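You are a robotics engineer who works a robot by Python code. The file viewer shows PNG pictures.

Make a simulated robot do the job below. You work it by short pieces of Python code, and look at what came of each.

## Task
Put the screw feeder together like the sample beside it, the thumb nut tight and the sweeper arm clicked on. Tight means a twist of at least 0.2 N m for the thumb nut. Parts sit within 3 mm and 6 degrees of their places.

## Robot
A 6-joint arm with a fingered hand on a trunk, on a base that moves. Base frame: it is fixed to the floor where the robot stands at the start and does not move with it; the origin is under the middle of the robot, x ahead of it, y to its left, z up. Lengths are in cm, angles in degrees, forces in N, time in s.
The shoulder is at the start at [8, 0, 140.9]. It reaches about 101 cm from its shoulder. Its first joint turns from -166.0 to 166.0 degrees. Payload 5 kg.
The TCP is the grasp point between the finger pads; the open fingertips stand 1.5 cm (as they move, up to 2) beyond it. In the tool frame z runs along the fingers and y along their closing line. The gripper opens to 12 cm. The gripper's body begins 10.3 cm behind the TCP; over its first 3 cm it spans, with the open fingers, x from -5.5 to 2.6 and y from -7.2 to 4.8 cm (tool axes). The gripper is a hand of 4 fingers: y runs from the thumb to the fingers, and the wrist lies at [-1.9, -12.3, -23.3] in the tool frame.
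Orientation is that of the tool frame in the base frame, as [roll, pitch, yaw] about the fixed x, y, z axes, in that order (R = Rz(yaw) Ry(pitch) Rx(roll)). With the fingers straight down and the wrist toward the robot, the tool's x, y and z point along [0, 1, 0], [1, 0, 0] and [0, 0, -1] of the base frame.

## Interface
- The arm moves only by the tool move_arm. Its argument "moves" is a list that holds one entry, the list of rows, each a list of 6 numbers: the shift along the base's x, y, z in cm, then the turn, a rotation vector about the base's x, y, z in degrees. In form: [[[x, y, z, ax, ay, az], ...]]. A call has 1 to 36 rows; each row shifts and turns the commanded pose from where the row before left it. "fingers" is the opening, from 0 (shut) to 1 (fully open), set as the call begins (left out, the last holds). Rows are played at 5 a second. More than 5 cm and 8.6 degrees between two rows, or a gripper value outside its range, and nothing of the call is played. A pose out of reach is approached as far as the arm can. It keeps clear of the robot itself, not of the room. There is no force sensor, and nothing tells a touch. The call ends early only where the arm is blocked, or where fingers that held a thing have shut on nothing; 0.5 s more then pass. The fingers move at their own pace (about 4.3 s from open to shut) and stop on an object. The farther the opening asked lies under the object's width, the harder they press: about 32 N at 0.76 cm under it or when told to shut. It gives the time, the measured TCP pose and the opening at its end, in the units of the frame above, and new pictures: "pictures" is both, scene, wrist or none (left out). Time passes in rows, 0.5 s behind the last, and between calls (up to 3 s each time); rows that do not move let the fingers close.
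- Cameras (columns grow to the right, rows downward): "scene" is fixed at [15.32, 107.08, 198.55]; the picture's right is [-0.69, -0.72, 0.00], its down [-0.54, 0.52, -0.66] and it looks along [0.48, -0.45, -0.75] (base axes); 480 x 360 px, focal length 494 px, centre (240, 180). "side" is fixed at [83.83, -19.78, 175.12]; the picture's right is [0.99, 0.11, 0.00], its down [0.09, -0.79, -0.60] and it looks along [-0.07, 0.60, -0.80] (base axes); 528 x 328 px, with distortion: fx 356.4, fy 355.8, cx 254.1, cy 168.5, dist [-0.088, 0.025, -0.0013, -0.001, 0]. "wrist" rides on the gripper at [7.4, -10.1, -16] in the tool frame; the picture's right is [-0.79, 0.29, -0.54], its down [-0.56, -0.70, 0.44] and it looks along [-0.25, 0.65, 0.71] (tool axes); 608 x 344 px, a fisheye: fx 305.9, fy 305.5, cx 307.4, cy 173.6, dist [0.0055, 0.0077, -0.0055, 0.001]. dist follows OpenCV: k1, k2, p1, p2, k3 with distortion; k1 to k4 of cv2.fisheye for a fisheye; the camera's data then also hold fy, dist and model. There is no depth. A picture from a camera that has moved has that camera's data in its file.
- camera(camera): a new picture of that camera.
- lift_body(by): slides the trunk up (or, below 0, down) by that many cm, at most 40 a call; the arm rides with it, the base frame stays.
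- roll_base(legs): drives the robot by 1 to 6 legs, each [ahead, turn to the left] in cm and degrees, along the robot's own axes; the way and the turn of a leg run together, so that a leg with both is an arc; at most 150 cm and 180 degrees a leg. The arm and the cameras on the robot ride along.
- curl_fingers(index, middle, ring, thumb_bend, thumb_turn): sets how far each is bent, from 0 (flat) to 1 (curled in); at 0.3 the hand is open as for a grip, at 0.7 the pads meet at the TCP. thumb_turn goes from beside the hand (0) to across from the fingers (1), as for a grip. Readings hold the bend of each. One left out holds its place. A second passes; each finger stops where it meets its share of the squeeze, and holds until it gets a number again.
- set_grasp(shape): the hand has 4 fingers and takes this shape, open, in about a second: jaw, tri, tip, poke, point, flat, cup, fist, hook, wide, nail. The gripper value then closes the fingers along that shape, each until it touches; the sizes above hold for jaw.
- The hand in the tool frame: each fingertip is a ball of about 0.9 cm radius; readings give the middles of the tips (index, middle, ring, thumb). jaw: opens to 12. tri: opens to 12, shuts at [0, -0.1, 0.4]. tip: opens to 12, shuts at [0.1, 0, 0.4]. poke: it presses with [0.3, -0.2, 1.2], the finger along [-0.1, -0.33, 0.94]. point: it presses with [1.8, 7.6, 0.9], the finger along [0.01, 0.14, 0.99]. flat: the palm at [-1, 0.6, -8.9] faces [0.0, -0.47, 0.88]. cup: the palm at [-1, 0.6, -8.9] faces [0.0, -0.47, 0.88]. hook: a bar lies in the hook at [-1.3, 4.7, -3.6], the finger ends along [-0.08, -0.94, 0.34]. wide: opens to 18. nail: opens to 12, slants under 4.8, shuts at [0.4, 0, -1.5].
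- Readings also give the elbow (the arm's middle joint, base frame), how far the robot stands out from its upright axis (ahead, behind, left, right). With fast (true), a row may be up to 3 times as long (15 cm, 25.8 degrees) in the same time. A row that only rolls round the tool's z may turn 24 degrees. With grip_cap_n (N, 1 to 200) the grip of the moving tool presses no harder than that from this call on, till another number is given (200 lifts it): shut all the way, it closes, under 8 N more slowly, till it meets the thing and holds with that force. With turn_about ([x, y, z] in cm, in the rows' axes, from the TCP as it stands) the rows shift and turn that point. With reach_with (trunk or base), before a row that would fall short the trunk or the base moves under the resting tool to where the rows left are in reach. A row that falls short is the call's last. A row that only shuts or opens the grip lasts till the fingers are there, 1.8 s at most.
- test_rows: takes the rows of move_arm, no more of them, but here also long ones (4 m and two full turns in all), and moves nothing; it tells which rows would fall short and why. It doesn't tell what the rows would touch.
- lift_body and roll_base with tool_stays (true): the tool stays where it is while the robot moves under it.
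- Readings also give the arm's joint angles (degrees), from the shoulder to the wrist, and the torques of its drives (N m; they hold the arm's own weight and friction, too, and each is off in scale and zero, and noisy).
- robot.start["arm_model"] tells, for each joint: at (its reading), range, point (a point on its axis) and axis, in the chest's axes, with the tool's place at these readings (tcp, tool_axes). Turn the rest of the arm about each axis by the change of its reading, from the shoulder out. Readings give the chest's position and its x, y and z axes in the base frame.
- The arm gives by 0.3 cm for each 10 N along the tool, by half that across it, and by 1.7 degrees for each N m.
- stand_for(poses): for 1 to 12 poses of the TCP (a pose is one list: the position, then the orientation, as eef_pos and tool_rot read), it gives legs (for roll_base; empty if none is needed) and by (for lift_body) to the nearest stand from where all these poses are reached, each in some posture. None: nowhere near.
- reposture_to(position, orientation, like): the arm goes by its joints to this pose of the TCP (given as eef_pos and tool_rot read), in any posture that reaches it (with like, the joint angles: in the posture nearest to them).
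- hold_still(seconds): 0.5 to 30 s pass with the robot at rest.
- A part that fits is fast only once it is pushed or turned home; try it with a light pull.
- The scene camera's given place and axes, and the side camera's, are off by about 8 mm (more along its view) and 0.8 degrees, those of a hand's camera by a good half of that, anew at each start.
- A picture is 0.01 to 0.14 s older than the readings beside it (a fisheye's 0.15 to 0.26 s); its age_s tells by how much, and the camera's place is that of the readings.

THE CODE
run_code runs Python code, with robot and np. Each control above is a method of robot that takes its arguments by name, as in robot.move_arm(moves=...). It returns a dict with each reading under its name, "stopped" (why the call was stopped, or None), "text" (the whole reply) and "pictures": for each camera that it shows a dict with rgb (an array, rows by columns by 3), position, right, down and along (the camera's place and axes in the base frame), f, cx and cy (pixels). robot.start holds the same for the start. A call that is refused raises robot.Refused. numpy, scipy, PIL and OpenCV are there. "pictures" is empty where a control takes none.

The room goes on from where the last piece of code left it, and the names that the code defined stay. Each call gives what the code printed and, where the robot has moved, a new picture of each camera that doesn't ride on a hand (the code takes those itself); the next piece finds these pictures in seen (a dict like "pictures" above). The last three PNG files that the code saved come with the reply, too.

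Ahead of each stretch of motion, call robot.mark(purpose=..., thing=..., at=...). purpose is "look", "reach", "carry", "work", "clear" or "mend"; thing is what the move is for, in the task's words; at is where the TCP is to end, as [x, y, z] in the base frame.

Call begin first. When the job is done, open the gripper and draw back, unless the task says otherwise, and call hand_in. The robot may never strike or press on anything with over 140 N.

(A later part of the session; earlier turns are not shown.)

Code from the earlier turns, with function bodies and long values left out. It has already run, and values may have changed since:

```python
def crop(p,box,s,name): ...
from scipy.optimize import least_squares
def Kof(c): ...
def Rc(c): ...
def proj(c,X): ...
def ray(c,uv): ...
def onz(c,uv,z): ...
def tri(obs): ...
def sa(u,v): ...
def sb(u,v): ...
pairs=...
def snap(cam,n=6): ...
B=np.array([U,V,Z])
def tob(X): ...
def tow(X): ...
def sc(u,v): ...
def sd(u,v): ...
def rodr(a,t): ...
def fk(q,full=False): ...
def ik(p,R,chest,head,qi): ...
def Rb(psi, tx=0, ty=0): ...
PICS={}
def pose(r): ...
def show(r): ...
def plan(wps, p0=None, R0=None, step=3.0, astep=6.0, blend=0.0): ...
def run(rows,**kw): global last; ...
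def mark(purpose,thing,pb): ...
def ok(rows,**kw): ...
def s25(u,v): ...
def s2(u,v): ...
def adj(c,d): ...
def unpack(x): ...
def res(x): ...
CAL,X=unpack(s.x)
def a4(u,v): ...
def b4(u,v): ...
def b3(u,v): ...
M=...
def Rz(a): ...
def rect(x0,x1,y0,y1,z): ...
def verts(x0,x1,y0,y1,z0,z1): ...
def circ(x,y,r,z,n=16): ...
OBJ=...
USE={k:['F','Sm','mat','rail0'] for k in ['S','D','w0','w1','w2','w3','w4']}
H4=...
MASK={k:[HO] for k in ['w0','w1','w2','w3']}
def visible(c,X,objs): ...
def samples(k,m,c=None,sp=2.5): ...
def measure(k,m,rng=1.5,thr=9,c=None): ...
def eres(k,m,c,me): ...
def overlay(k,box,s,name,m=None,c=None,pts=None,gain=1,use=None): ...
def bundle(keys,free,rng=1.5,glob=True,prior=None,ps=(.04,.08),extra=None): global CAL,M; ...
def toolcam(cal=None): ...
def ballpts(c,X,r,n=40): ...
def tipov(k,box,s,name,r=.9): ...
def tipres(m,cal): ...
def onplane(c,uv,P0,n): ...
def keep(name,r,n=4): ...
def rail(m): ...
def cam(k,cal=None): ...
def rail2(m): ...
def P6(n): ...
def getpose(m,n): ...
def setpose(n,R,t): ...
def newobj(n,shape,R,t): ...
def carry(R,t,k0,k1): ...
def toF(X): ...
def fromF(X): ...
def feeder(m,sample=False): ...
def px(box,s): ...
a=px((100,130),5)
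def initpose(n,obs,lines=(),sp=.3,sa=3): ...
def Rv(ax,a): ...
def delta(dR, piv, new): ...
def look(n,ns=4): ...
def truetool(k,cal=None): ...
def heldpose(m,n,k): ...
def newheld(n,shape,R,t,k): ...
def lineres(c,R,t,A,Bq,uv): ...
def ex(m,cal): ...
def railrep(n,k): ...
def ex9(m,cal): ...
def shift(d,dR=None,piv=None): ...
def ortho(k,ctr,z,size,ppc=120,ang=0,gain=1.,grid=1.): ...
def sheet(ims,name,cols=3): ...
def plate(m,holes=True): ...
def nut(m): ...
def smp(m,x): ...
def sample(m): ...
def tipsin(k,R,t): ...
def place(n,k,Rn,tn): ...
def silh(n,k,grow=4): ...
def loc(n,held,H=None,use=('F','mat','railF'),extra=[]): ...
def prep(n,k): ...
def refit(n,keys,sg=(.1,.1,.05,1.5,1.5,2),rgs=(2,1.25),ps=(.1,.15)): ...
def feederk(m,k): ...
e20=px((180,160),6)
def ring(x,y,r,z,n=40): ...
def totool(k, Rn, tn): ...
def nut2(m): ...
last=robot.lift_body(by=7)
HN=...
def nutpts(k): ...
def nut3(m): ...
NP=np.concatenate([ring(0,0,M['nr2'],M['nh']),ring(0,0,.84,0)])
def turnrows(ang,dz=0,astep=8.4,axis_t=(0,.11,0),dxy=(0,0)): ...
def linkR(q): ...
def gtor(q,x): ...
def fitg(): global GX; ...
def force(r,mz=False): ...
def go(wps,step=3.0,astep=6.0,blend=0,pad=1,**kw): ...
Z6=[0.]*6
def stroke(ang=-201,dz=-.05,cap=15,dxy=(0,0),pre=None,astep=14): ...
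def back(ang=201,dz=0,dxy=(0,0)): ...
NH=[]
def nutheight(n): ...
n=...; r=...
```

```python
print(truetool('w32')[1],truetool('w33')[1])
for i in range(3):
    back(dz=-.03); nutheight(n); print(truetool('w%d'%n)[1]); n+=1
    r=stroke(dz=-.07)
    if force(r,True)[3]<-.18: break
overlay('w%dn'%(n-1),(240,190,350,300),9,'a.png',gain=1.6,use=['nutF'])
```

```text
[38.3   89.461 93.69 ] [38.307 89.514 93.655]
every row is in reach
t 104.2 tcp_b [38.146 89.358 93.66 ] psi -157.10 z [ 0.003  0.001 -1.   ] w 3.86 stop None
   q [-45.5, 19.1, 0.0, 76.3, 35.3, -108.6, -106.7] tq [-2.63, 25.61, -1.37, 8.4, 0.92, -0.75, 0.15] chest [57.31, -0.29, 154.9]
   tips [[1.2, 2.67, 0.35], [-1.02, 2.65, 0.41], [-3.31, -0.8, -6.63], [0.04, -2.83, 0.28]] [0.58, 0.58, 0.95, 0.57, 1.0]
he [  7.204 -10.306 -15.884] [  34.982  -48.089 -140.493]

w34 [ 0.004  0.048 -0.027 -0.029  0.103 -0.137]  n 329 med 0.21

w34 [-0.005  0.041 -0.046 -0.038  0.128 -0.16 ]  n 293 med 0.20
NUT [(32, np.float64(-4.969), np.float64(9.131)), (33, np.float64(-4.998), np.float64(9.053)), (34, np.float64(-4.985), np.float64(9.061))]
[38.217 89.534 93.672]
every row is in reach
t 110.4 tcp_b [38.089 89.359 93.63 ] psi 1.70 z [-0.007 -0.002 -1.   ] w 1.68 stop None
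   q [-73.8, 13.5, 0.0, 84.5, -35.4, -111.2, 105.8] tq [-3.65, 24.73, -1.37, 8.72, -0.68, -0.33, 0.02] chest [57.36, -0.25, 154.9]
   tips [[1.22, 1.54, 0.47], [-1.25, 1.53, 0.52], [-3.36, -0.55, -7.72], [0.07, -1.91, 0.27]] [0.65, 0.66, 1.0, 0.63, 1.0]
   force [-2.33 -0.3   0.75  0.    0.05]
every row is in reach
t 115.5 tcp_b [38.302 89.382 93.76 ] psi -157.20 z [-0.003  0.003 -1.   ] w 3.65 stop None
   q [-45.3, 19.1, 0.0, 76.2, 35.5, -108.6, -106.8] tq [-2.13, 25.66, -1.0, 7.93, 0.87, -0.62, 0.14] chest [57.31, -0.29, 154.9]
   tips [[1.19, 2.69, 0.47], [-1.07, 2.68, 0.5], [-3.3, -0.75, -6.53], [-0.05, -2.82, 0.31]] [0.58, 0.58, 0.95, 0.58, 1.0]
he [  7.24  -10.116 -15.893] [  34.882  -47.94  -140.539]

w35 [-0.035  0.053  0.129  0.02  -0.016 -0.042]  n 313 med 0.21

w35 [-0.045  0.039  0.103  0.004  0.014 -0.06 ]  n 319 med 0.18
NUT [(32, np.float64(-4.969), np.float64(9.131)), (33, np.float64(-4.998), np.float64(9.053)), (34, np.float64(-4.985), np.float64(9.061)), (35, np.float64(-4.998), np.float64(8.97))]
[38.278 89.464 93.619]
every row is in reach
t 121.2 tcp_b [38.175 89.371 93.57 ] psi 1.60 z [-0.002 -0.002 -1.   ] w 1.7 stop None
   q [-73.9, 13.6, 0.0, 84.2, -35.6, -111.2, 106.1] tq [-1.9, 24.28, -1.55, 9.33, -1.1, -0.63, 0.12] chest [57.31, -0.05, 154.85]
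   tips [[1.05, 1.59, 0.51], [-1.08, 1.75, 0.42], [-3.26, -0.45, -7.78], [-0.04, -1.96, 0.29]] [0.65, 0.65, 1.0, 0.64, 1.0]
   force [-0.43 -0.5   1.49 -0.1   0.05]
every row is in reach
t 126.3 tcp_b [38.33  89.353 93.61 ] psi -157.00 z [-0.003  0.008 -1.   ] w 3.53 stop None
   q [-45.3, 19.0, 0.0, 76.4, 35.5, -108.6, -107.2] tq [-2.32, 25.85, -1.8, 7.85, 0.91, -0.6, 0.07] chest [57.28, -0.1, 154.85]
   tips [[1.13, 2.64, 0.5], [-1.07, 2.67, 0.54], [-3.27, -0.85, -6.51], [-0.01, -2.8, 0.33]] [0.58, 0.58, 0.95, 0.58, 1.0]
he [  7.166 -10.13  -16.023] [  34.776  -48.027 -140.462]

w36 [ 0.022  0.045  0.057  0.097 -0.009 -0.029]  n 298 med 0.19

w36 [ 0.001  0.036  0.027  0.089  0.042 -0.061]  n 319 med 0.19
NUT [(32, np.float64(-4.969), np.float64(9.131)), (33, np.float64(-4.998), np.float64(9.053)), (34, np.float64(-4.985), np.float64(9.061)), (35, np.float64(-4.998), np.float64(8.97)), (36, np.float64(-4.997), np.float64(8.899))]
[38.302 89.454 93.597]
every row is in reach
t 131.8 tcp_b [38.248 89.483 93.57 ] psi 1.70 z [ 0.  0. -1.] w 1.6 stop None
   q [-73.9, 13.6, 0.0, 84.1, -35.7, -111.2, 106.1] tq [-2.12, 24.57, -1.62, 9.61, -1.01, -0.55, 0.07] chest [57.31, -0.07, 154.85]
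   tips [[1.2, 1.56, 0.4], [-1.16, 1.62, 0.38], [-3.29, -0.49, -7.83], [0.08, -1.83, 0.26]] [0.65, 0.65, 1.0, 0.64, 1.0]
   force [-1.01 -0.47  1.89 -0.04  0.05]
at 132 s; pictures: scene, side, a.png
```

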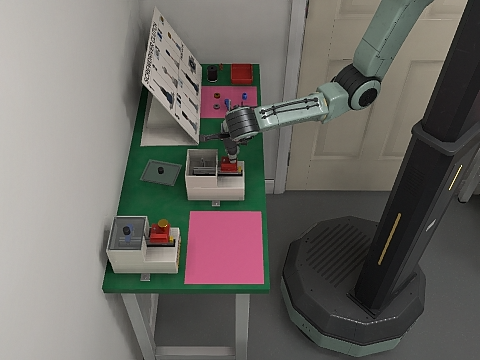

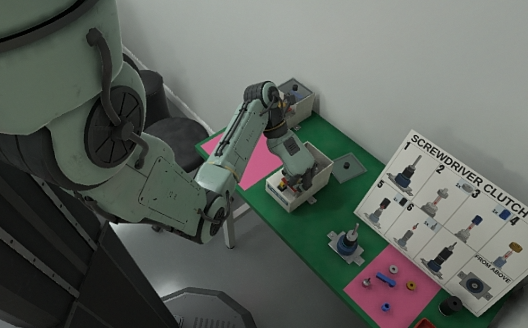

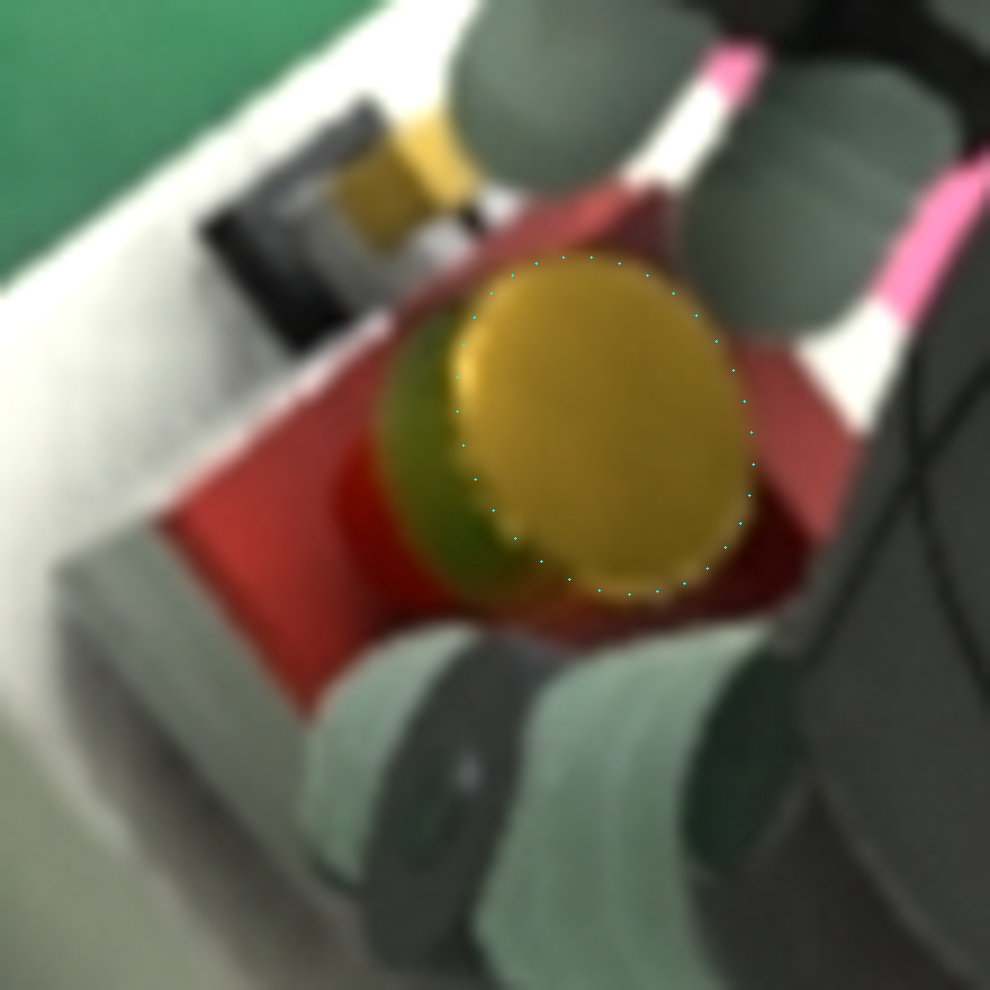

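```python
for i in range(2):
    back(dz=-.14 if i==0 else -.08); nutheight(n); print(truetool('w%d'%n)[1]); n+=1
    r=stroke(dz=-.07,cap=20)
    if force(r,True)[3]<-.18: break
overlay('w%dn'%(n-1),(240,190,350,300),9,'a.png',gain=1.6,use=['nutF'])
```

```text
every row is in reach
t 136.9 tcp_b [38.204 89.427 93.68 ] psi -157.00 z [-0.002  0.001 -1.   ] w 3.52 stop None
   q [-45.4, 19.3, 0.0, 75.8, 35.4, -108.5, -107.0] tq [-2.79, 25.92, -1.1, 8.03, 1.05, -0.59, 0.04] chest [57.29, -0.09, 154.85]
   tips [[1.15, 2.65, 0.53], [-1.04, 2.64, 0.52], [-3.33, -0.81, -6.66], [0.03, -2.77, 0.42]] [0.58, 0.58, 0.95, 0.58, 1.0]
he [  7.15  -10.215 -15.87 ] [  34.854  -48.052 -140.519]

w37 [-0.099  0.018  0.079 -0.12   0.032  0.111]  n 309 med 0.19

w37 [-0.108  0.01   0.054 -0.128  0.058  0.095]  n 329 med 0.17
NUT [(32, np.float64(-4.969), np.float64(9.131)), (33, np.float64(-4.998), np.float64(9.053)), (34, np.float64(-4.985), np.float64(9.061)), (35, np.float64(-4.998), np.float64(8.97)), (36, np.float64(-4.997), np.float64(8.899)), (37, np.float64(-4.982), np.float64(8.873))]
[38.271 89.511 93.538]
every row is in reach
t 142.6 tcp_b [38.197 90.234 93.6  ] psi 1.70 z [ 0.005  0.011 -1.   ] w 1.22 stop None
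   q [-73.9, 14.0, 0.0, 83.5, -36.1, -110.6, 106.4] tq [-5.18, 13.17, -1.17, 5.3, 0.46, -5.37, -0.63] chest [57.47, 0.06, 154.88]
   tips [[1.06, 0.61, 0.31], [-1.07, 1.93, 0.46], [-3.35, -0.47, -7.81], [0.93, -0.94, 0.07]] [0.71, 0.63, 1.0, 0.67, 0.98]
   force [ -0.74 -19.07   1.97  -0.26   0.05]
at 143 s; pictures: scene, side, a.png
```

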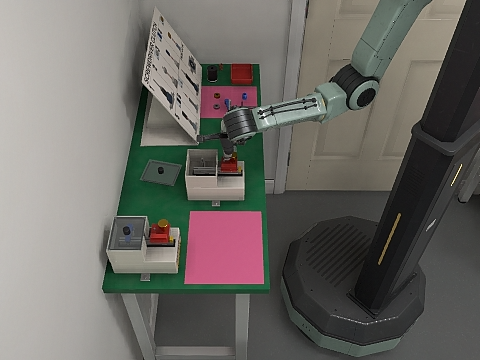

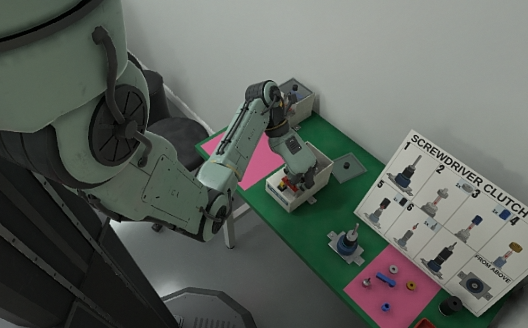

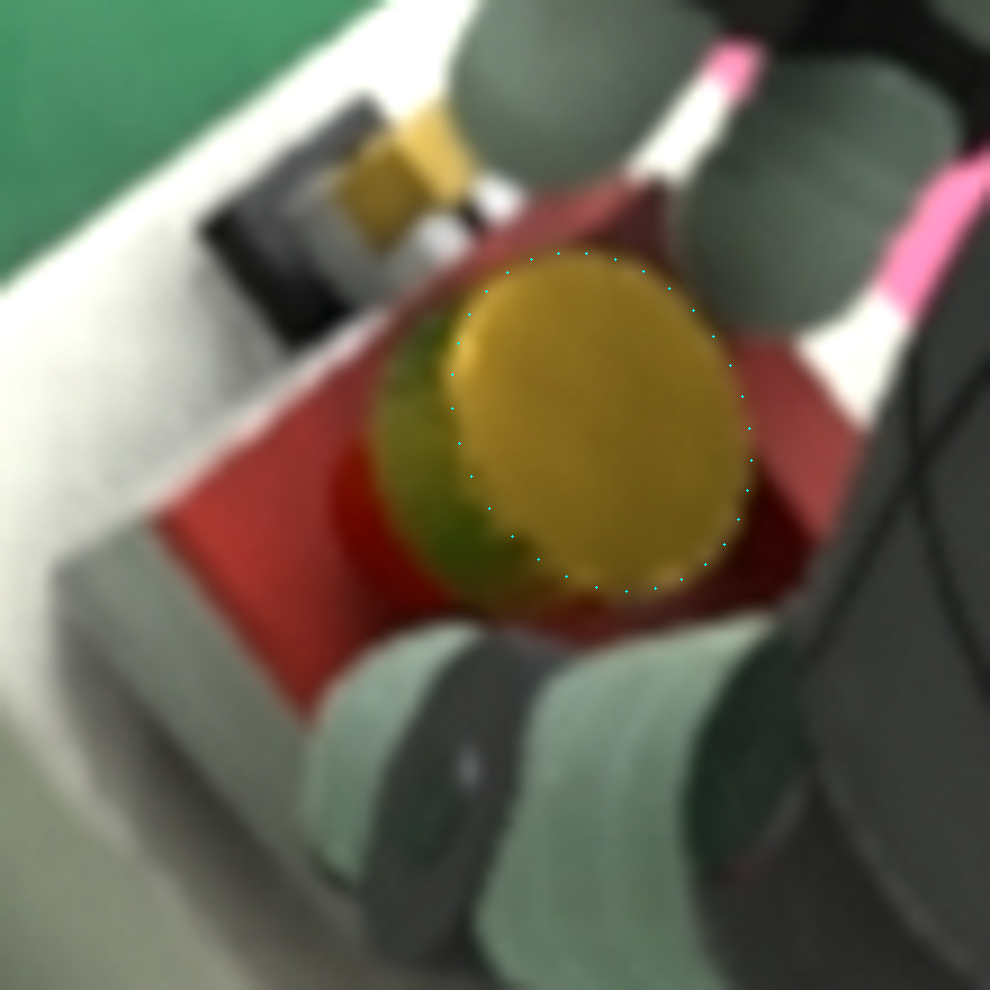

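```python
loc(38,'nutF',HN,use=('F','mat','railF','plF')); print(tipsin('w38',np.eye(3),fromF([2.75,-5,0])))
overlay('w38',(240,190,360,310),8,'a.png',gain=1.6,pts=fromF(NP+[2.75,-5,8.84]))
```

```text
he [  7.514 -10.108 -15.915] [  34.758  -47.954 -140.538]

w38 [-0.035  0.005  0.068  0.047  0.018 -0.055]  n 706 med 0.15

w38 [-0.035  0.002  0.062  0.035  0.034 -0.048]  n 658 med 0.13
true tcp [38.203 90.25  93.518] read [38.197 90.234 93.6  ]
[[ 0.613  1.827 11.242]
 [ 1.999 -0.26  11.079]
 [-0.374 -2.694 19.313]
 [-0.933  1.647 11.472]]
at 143 s; pictures: a.png
```

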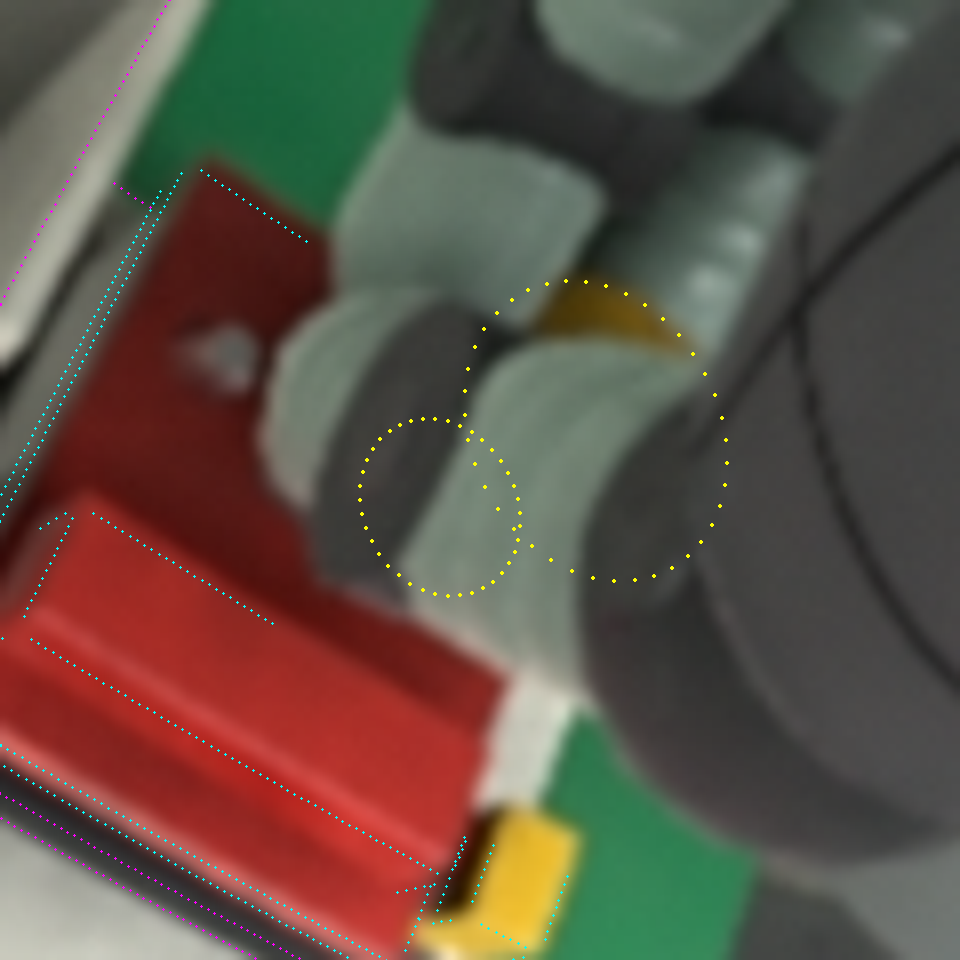

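```python
r=run([Z6],fingers=0.32); print(force(r,True))
NF=fromF([2.77,-5.0,0]); Rn=B@Rb(125); tn=NF+[0,0,11.42]-Rn@[0,.11,0]+[.06,.03,.03]
pb=tob(pose(last)[0])
r=go([(np.r_[tn[:2],pb[2]],Rb(12)),(tn,Rb(125))],step=.5,astep=8.4,pad=2)
loc(39,'nutF',H4,use=('F','mat','railF','plF')); print(tipsin('w39',np.eye(3),fromF([2.75,-5,0])))
overlay('w39',(220,180,360,310),7,'a.png',gain=1.4,pts=fromF(NP+[2.75,-5,8.84]))
overlay('S39',(205,130,255,180),20,'b.png',use=['plF'],pts=fromF(NP+[2.75,-5,8.84])[:40:2],gain=1.3)
```

```text
t 144.2 tcp_b [38.15  89.499 93.53 ] psi 1.80 z [ 0.002  0.    -1.   ] w 4.17 stop None
   q [-74.0, 13.6, 0.0, 83.9, -35.7, -111.1, 106.2] tq [-1.31, 22.76, -1.4, 8.46, -0.82, -0.49, -0.03] chest [57.2, 0.11, 154.78]
   tips [[1.28, 2.83, 0.34], [-1.09, 2.95, 0.37], [-3.26, -0.83, -6.63], [-0.02, -3.02, 0.31]] [0.57, 0.57, 0.95, 0.56, 1.0]
[ 0.31 -0.26 -1.95  0.06  0.05]
every row is in reach
t 148.0 tcp_b [38.293 89.29  93.4  ] psi 125.00 z [ 0.003 -0.002 -1.   ] w 4.09 stop None
   q [-48.0, -3.2, 0.0, 104.3, 20.8, -70.5, -35.6] tq [-2.18, 16.11, -1.35, 10.17, 0.61, 1.0, 0.09] chest [57.26, -0.12, 154.82]
   tips [[1.24, 2.84, 0.4], [-1.11, 2.83, 0.48], [-3.26, -0.83, -6.63], [0.03, -2.9, 0.33]] [0.57, 0.57, 0.95, 0.56, 1.0]
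   force [ 0.22  0.34 -0.64 -0.06  0.05]
he [  7.213  -9.854 -16.158] [  34.733  -48.103 -140.456]

w39 [-0.013  0.025  0.043  0.084 -0.024 -0.007]  n 521 med 0.16

w39 [-0.021  0.025  0.044  0.085 -0.015 -0.005]  n 514 med 0.14
true tcp [38.298 89.372 93.387] read [38.293 89.29  93.4  ]
[[-2.517  1.478 10.999]
 [-0.589  2.82  10.922]
 [ 3.259  1.07  18.043]
 [ 1.773 -2.523 11.083]]
at 148 s; pictures: scene, side, a.png, b.png
```

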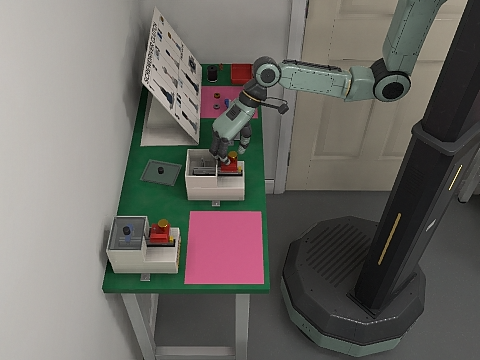

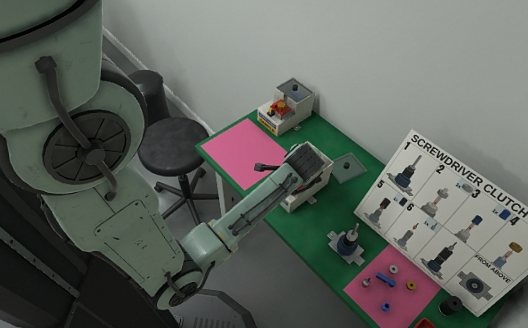

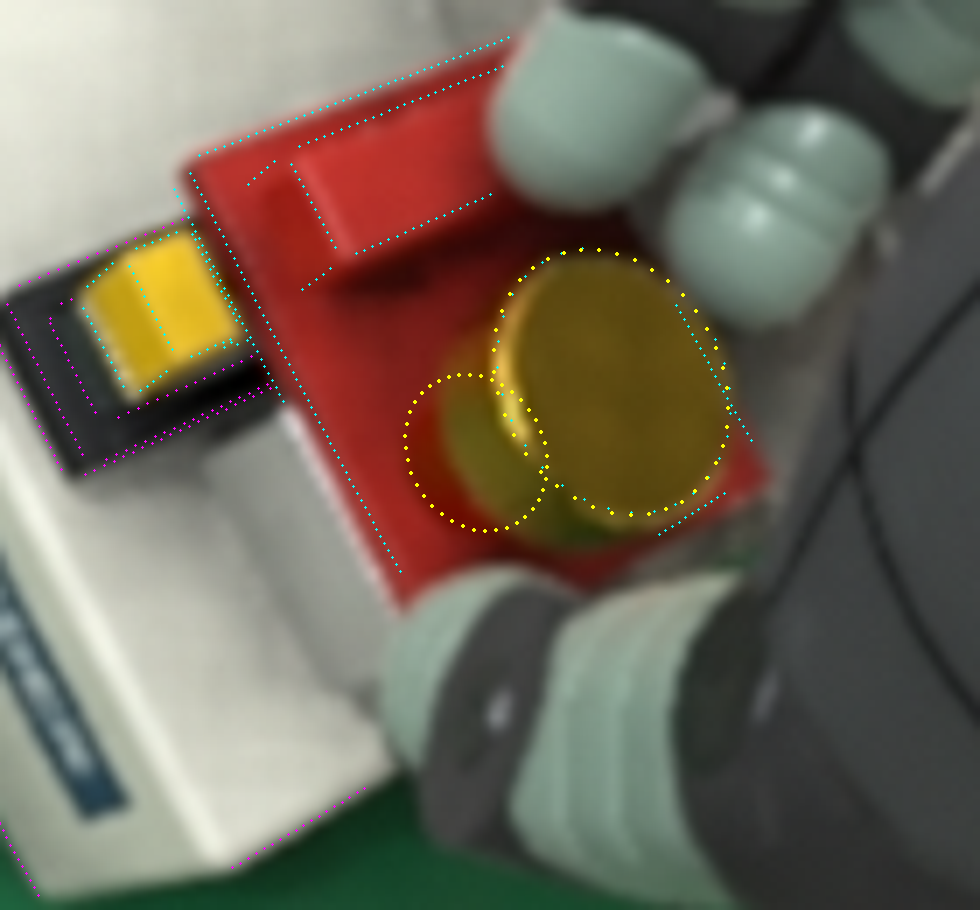

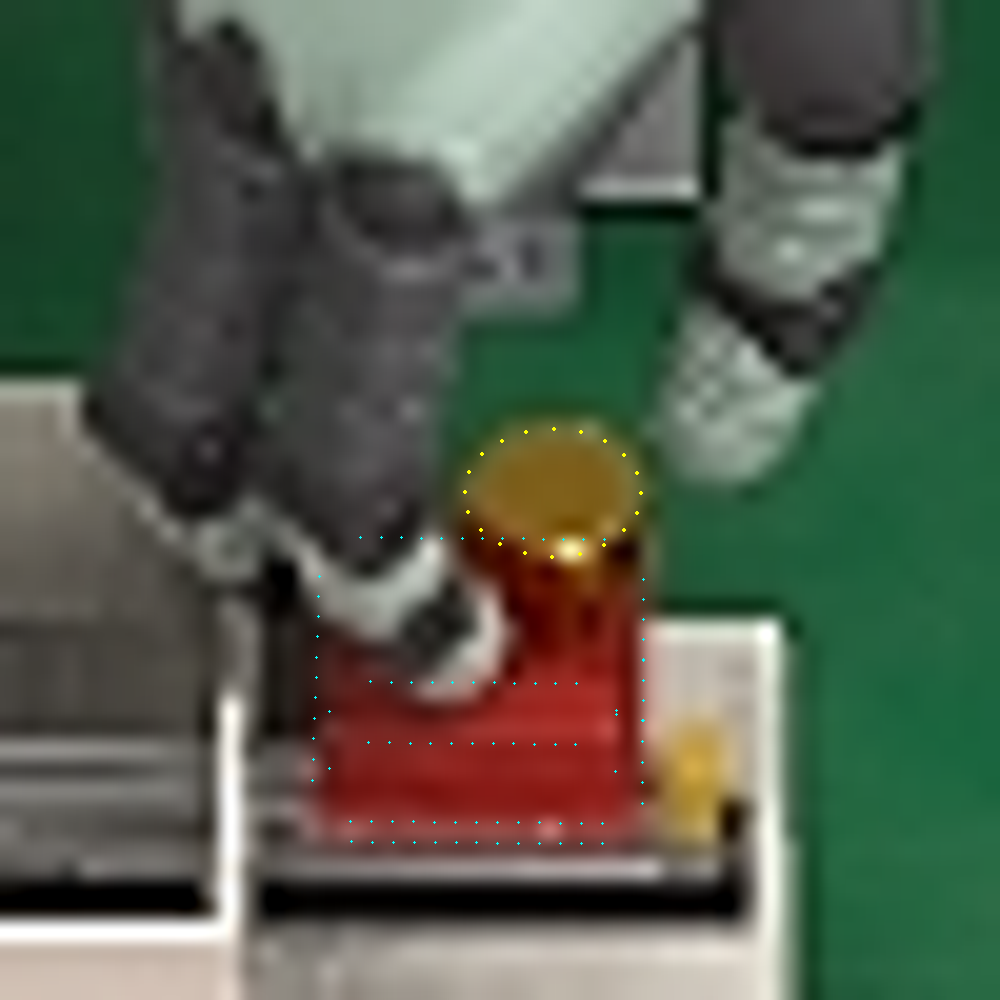

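```python
r=stroke(ang=-18,dz=0,cap=30,astep=5)
if force(r,True)[3]>-.36:
    r=run(turnrows(-12,astep=4)+[Z6]); print(force(r,True))
look(40); crop(PICS['w40'],(220,180,360,310),7,'a.png')
```

```text
every row is in reach
t 151.7 tcp_b [38.069 89.409 93.41 ] psi 107.40 z [ 0.003 -0.004 -1.   ] w 1.38 stop None
   q [-53.5, -6.0, 0.0, 107.2, 7.0, -65.1, -11.7] tq [0.46, 14.07, -1.24, 10.54, -0.28, 1.36, 0.07] chest [57.23, -0.08, 154.82]
   tips [[1.2, 1.4, 0.38], [-1.21, 1.62, 0.54], [-3.33, -0.46, -7.72], [-0.54, -1.79, 0.32]] [0.67, 0.65, 1.0, 0.64, 1.0]
   force [ 2.72  0.6  -0.23 -0.2   0.05]
t 153.0 tcp_b [38.099 89.451 93.47 ] psi 95.70 z [-0.002  0.002 -1.   ] w 1.31 stop None
   q [-57.6, -6.9, 0.0, 107.9, -3.3, -64.1, 5.4] tq [-2.01, 14.83, -1.22, 10.34, -0.16, 1.44, 0.33] chest [57.27, -0.09, 154.83]
   tips [[1.33, 1.26, 0.38], [-1.04, 1.71, 0.42], [-3.33, -0.46, -7.72], [-0.54, -1.81, 0.2]] [0.67, 0.65, 1.0, 0.63, 1.0]
[ 0.06  1.53 -1.58 -0.34  0.05]
he [  7.244 -10.101 -15.925] [  34.939  -47.989 -140.536]
at 153 s; pictures: scene, side, a.png
```

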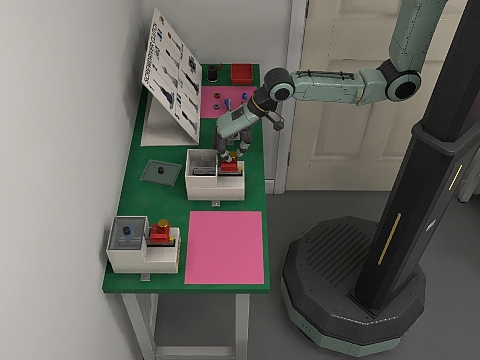

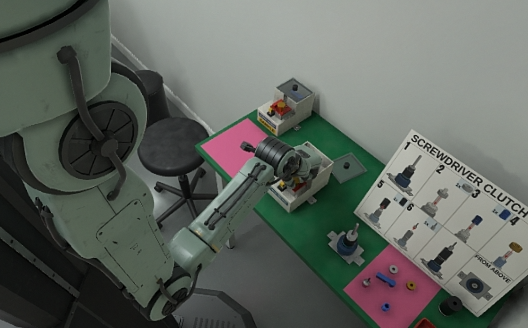

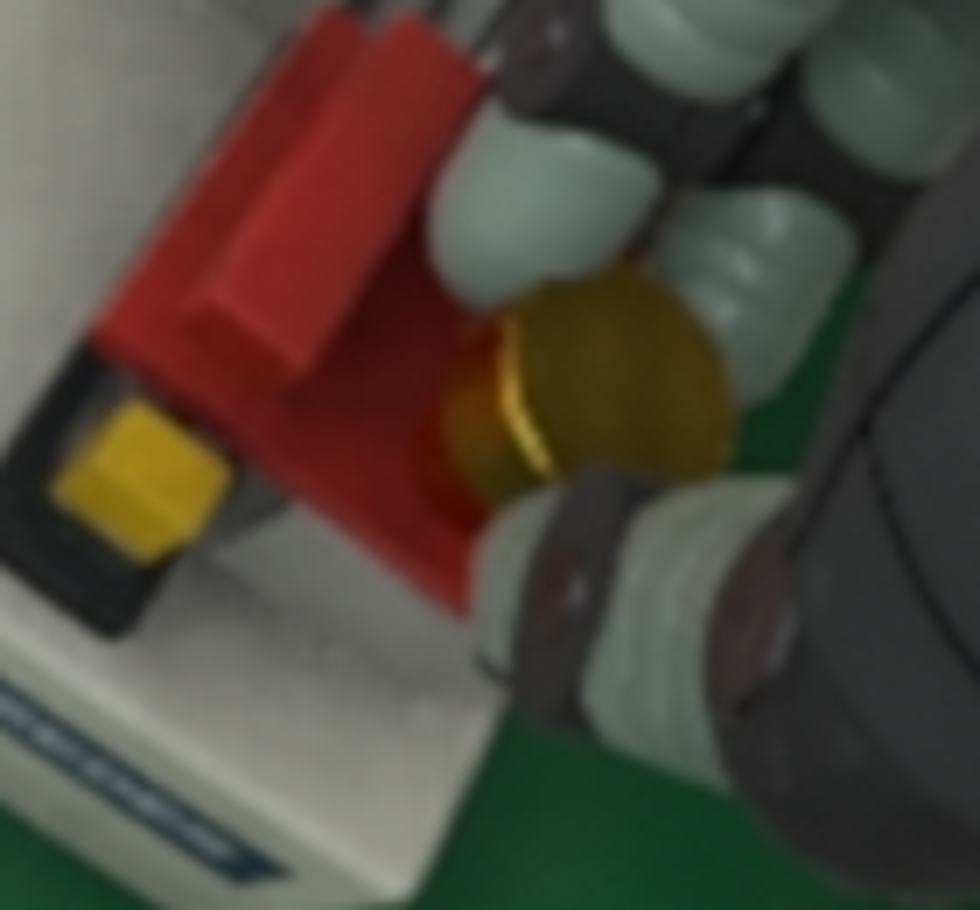

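```python
def avgforce(n=5):
    global last
    fs=[]
    for i in range(n):
        last=robot.hold_still(seconds=.5); fs.append(force(last,True)[:4])
    fs=np.array(fs); print(fs[:,3],'mean',fs.mean(0),last['fingertips']); return fs.mean(0)
f=avgforce(6)
```

```text
[-0.37 -0.48 -0.31 -0.39  0.   -0.06] mean [ 1.21  -3.902  0.625 -0.268] [[1.11, 1.18, 0.44], [-1.31, 0.99, 0.44], [-3.33, -0.46, -7.72], [1.75, 0.42, -0.51]]
at 156 s; pictures: scene, side
```

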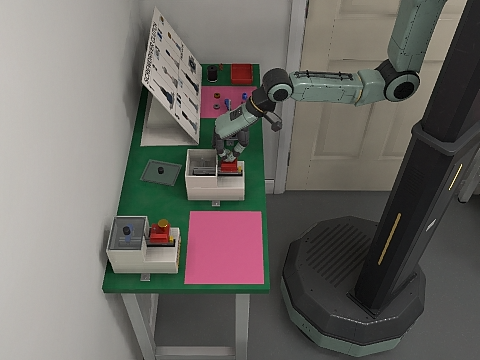

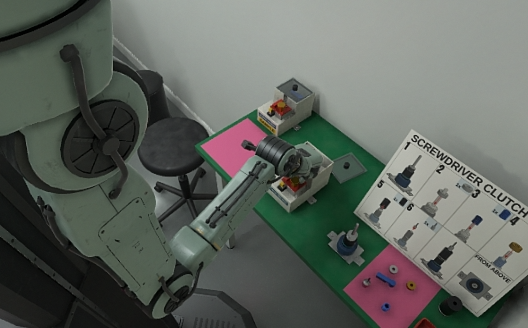

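```python
show(last); look(41); crop(PICS['w41'],(220,180,360,310),7,'a.png')
r=run([Z6],fingers=0.33); print(force(r,True))
loc(42,'nutF',H4,use=('F','mat','railF','plF')); print(tipsin('w42',np.eye(3),fromF([2.75,-5,0])))
overlay('w42',(220,180,360,310),7,'b.png',gain=1.4,pts=fromF(NP+[2.75,-5,8.84]))
overlay('S42',(205,130,255,180),20,'c.png',use=['plF'],pts=fromF(NP+[2.75,-5,8.84])[:40:2],gain=1.3)
```

```text
t 156.1 tcp_b [38.027 89.934 93.56 ] psi 95.20 z [-0.002  0.005 -1.   ] w 0.85 stop None
   q [-57.8, -6.5, 0.0, 107.6, -3.7, -64.0, 6.2] tq [-2.52, 5.13, -1.55, 8.68, -0.08, -1.71, -0.16] chest [57.37, 0.07, 154.76]
   tips [[1.11, 1.18, 0.44], [-1.31, 0.99, 0.44], [-3.33, -0.46, -7.72], [1.75, 0.42, -0.51]] [0.69, 0.7, 1.0, 0.72, 0.95]
he [  7.348  -9.928 -15.999] [  34.921  -47.974 -140.545]
t 157.4 tcp_b [38.192 89.236 93.3  ] psi 95.10 z [ 0.    -0.002 -1.   ] w 4.02 stop None
   q [-57.7, -6.8, 0.0, 107.9, -3.7, -64.4, 6.1] tq [-2.85, 14.25, -1.27, 9.94, -0.09, 1.23, 0.06] chest [57.14, -0.08, 154.86]
   tips [[1.09, 2.92, 0.46], [-1.12, 2.91, 0.5], [-3.28, -0.88, -6.52], [0.01, -3.06, 0.39]] [0.56, 0.57, 0.95, 0.56, 1.0]
[-0.07  0.87 -2.16 -0.01  0.05]
he [  7.337  -9.914 -16.133] [  34.732  -48.195 -140.548]

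w42 [ 0.162 -0.003  0.071  0.126 -0.107  0.054]  n 715 med 0.24

w42 [ 0.16  -0.004  0.047  0.136 -0.074  0.036]  n 664 med 0.19
true tcp [38.3   89.38  93.383] read [38.192 89.236 93.3  ]
[[-1.22   2.684 10.945]
 [ 0.982  2.874 10.9  ]
 [ 3.492 -0.703 17.915]
 [ 0.398 -3.173 11.012]]
at 157 s; pictures: scene, side, a.png, b.png, c.png
```

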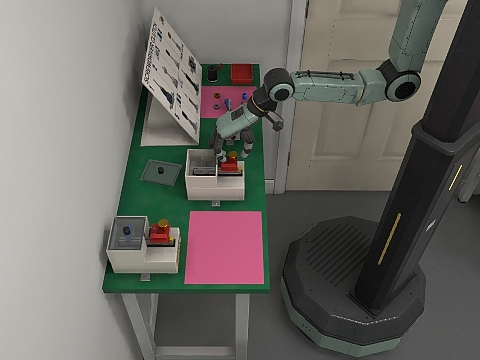

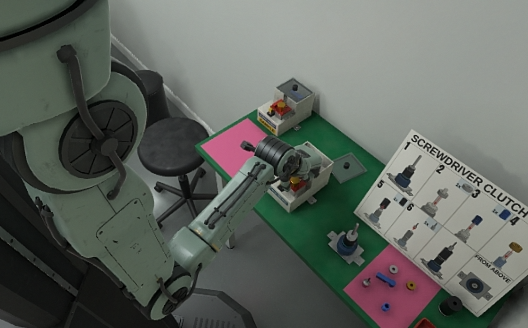

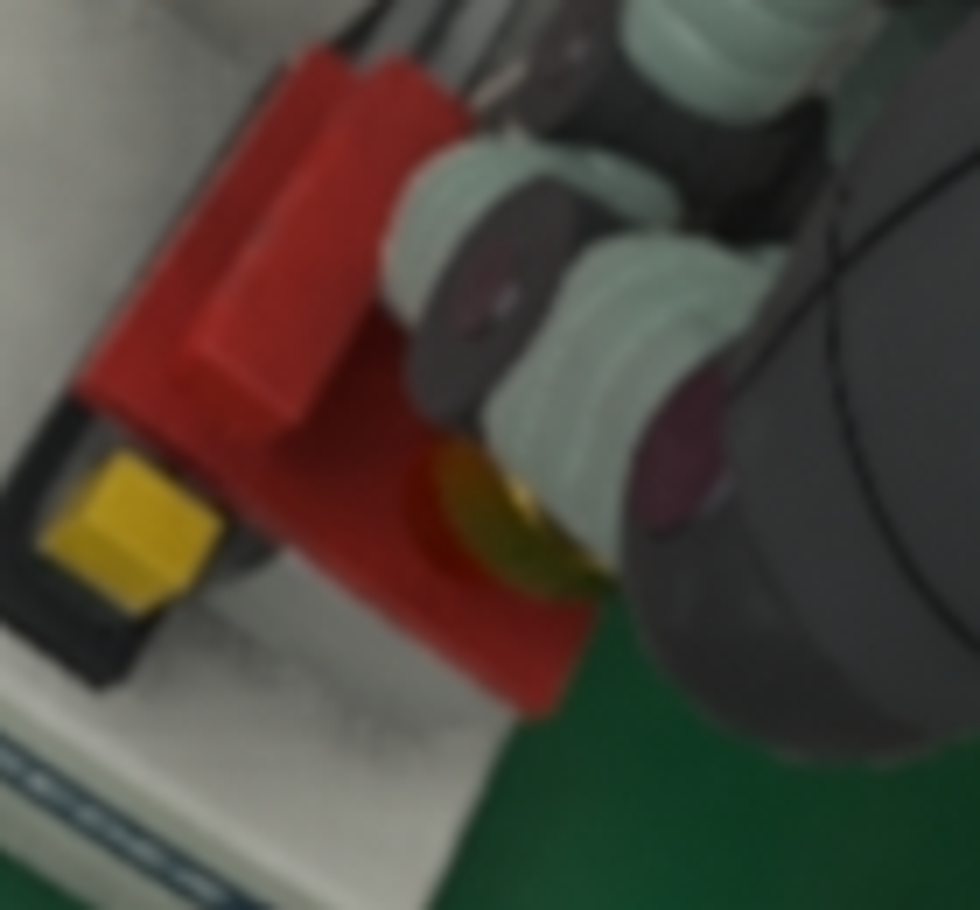

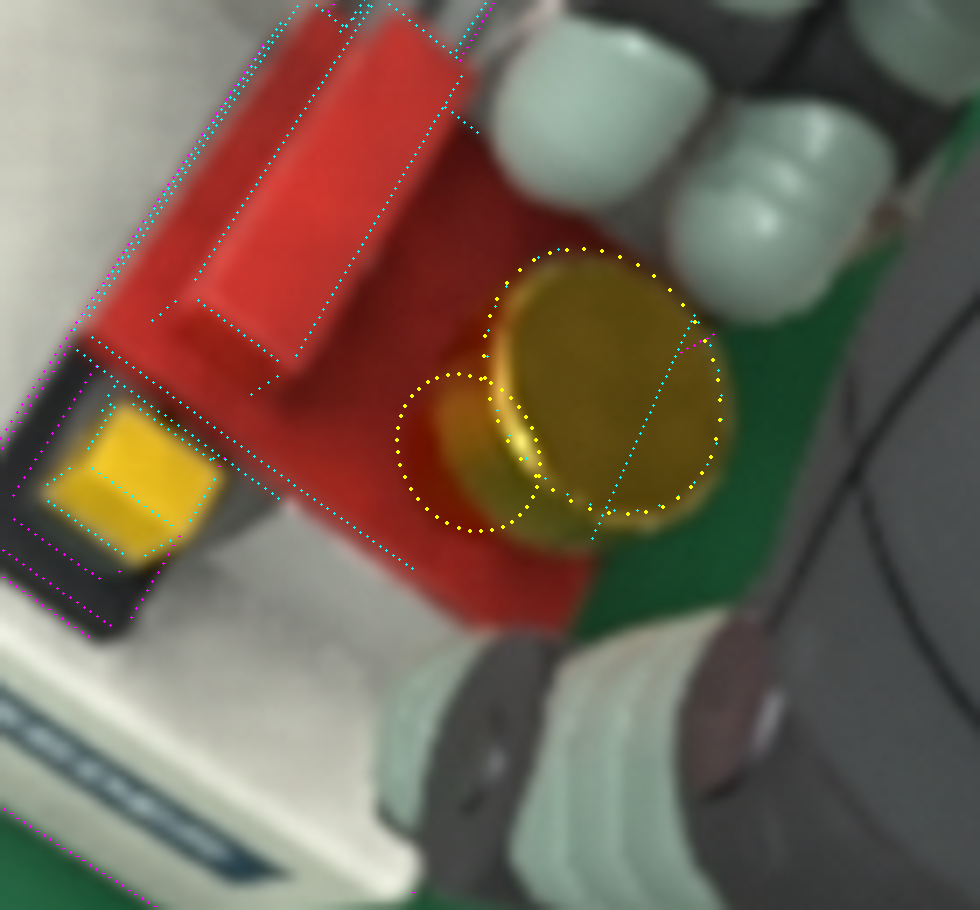

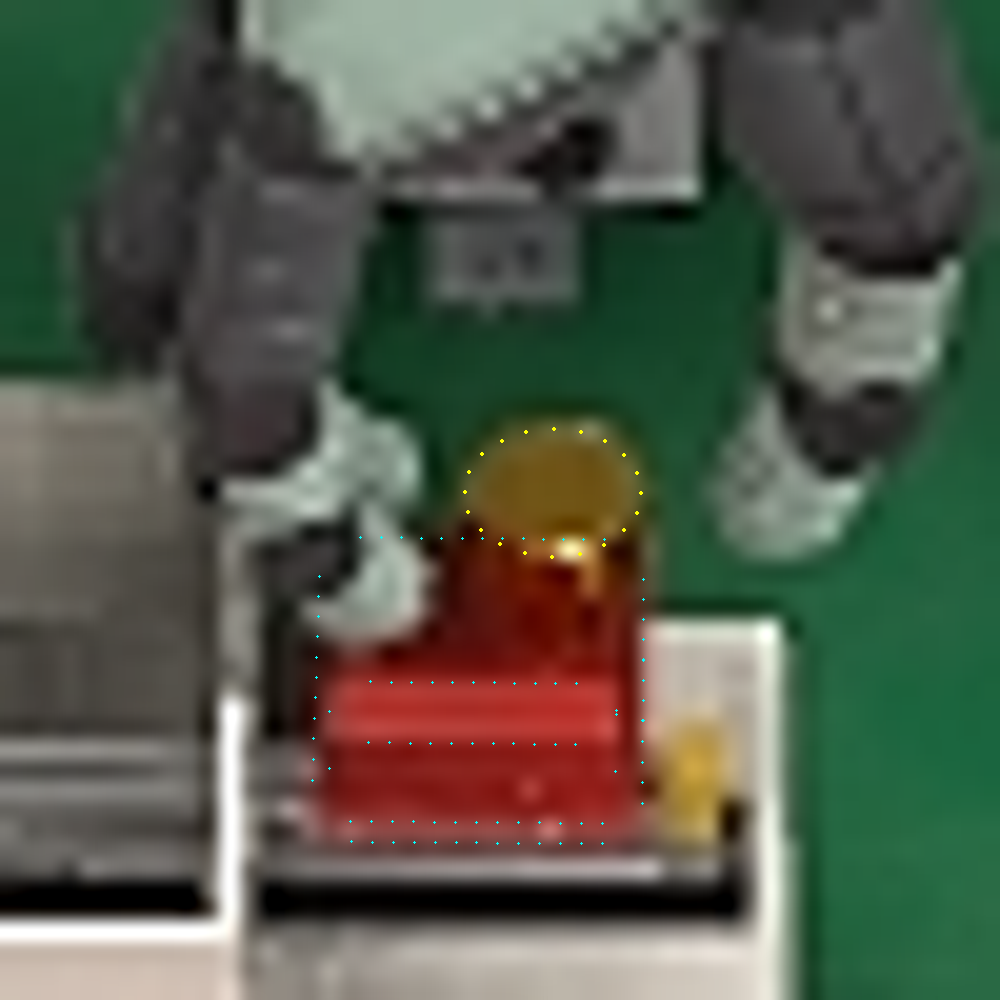

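```python
r=stroke(ang=-24,dz=0,cap=26,astep=6)
mark('clear','thumb nut',[38.3,89,99])
r=run([Z6],fingers=0.3); print(force(r,True))
```

```text
every row is in reach
t 160.7 tcp_b [37.944 89.498 93.33 ] psi 71.80 z [-0.003 -0.003 -1.   ] w 1.3 stop None
   q [-66.3, -5.0, 0.0, 106.2, -22.5, -71.8, 39.2] tq [2.33, 12.79, -1.49, 10.01, -1.5, -0.13, -0.02] chest [57.17, -0.04, 154.86]
   tips [[1.21, 1.17, 0.44], [-1.24, 1.82, 0.47], [-3.33, -0.42, -7.79], [-0.63, -1.79, 0.23]] [0.68, 0.64, 1.0, 0.64, 1.0]
   force [ 5.29 -2.14 -0.46 -0.28  0.05]
t 162.4 tcp_b [38.187 89.314 93.38 ] psi 71.30 z [-0.002 -0.007 -1.   ] w 3.76 stop None
   q [-66.3, -5.0, 0.0, 106.3, -22.7, -72.3, 39.5] tq [-1.86, 14.82, -1.24, 9.91, -0.49, 1.05, 0.05] chest [57.3, -0.11, 154.84]
   tips [[1.08, 2.72, 0.53], [-1.1, 2.73, 0.51], [-3.2, -0.9, -6.62], [-0.1, -2.83, 0.32]] [0.58, 0.58, 0.95, 0.57, 1.0]
[-0.02  0.93 -2.01  0.01  0.05]
at 162 s; pictures: scene, side
```

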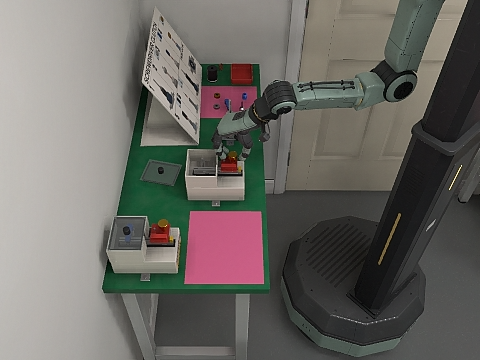

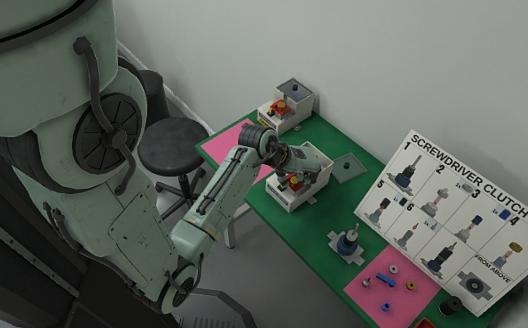

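```python
CC={k:cam(k) for k in ['S','D','w1','w2','w3','w4','w7','w8','w12','w13','w15','w20','w29','w31','w38']}
e29=px((155,145),16); e2=px((20,180),6)
def toS(X): return (np.array(X)-[M['su'],M['sv'],M['tz']])@Rz(M['sa'])
for nm,o in {'shaft top':[('w3',b3(714,375)),('w4',a4(880,282)),('w7',a(893,860)),('w20',e20(1055,969)),('w29',e29(446,378))],
 'collar':[('w7',a(858,875)),('w20',e20(1012,966)),('w29',e29(397,480))]}.items():
    X,e=tri([(CC[k],q) for k,q in o]); print(nm,toF(X),e)
X,e=tri([(CC['w2'],e2(522,325)),(CC['w12'],np.array(s25(148,178))),(CC['S'],np.array(sa(208,580)))]); print('sample hub top',toS(X),e)
sheet([ortho(k,X+[-2,0,0],X[2],8,55,0,1.5) for k in ('w1','w2','w12','w15','S','D')],'a.png')
X,e=tri([(CC['S'],np.array(sc(514,455))),(CC['D'],np.array(sd(792,612))),(CC['w29'],np.array(s25(822,172)))]); print('loose hub top',X,e)
sheet([ortho(k,X+[-2,0,0],X[2],12,36,0,1.3) for k in ('S','D','w29')],'b.png')
crop(np.clip(PICS['w12']['f32']*1.9,0,255).astype(np.uint8),(0,20,110,140),9,'c.png')
for nm in ('washer','bit'): print(nm,tri([(CC['S'],np.array(pairs[nm][0])),(CC['D'],np.array(pairs[nm][1]))]))
print('brass',tri([(CC['S'],np.array(sc(423,400))),(CC['D'],np.array(sd(920,630)))]),'blue',tri([(CC['S'],np.array(sc(672,398))),(CC['D'],np.array(sd(748,772)))]))
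```

```text
shaft top [2.986 3.974 9.329] [array([ 0.5, -0.5]), array([-0.1, -0.2]), array([-0.1,  0.1]), array([-0.2, -0.1]), array([0.1, 0.7])]
collar [3.013 3.999 8.321] [array([ 0.7, -0.5]), array([-0.5,  0.6]), array([0.1, 0.3])]
sample hub top [2.93  4.036 9.749] [array([-0.5, -0. ]), array([-0.2,  1.5]), array([-0.1, -0.3])]
loose hub top [74.747 91.967 83.255] [array([-0.5, -0.1]), array([-0.,  0.]), array([0.6, 0.8])]
washer (array([72.503, 95.477, 82.644]), [array([-0., -0.]), array([-0.,  0.])])
bit (array([69.983, 86.41 , 86.739]), [array([0.1, 0. ]), array([ 0.1, -0. ])])
brass (array([78.519, 95.467, 82.801]), [array([0.2, 0.1]), array([ 0.2, -0.1])]) blue (array([77.373, 85.493, 84.015]), [array([-0., -0.]), array([-0.1,  0. ])])
at 162 s; pictures: a.png, b.png, c.png
```

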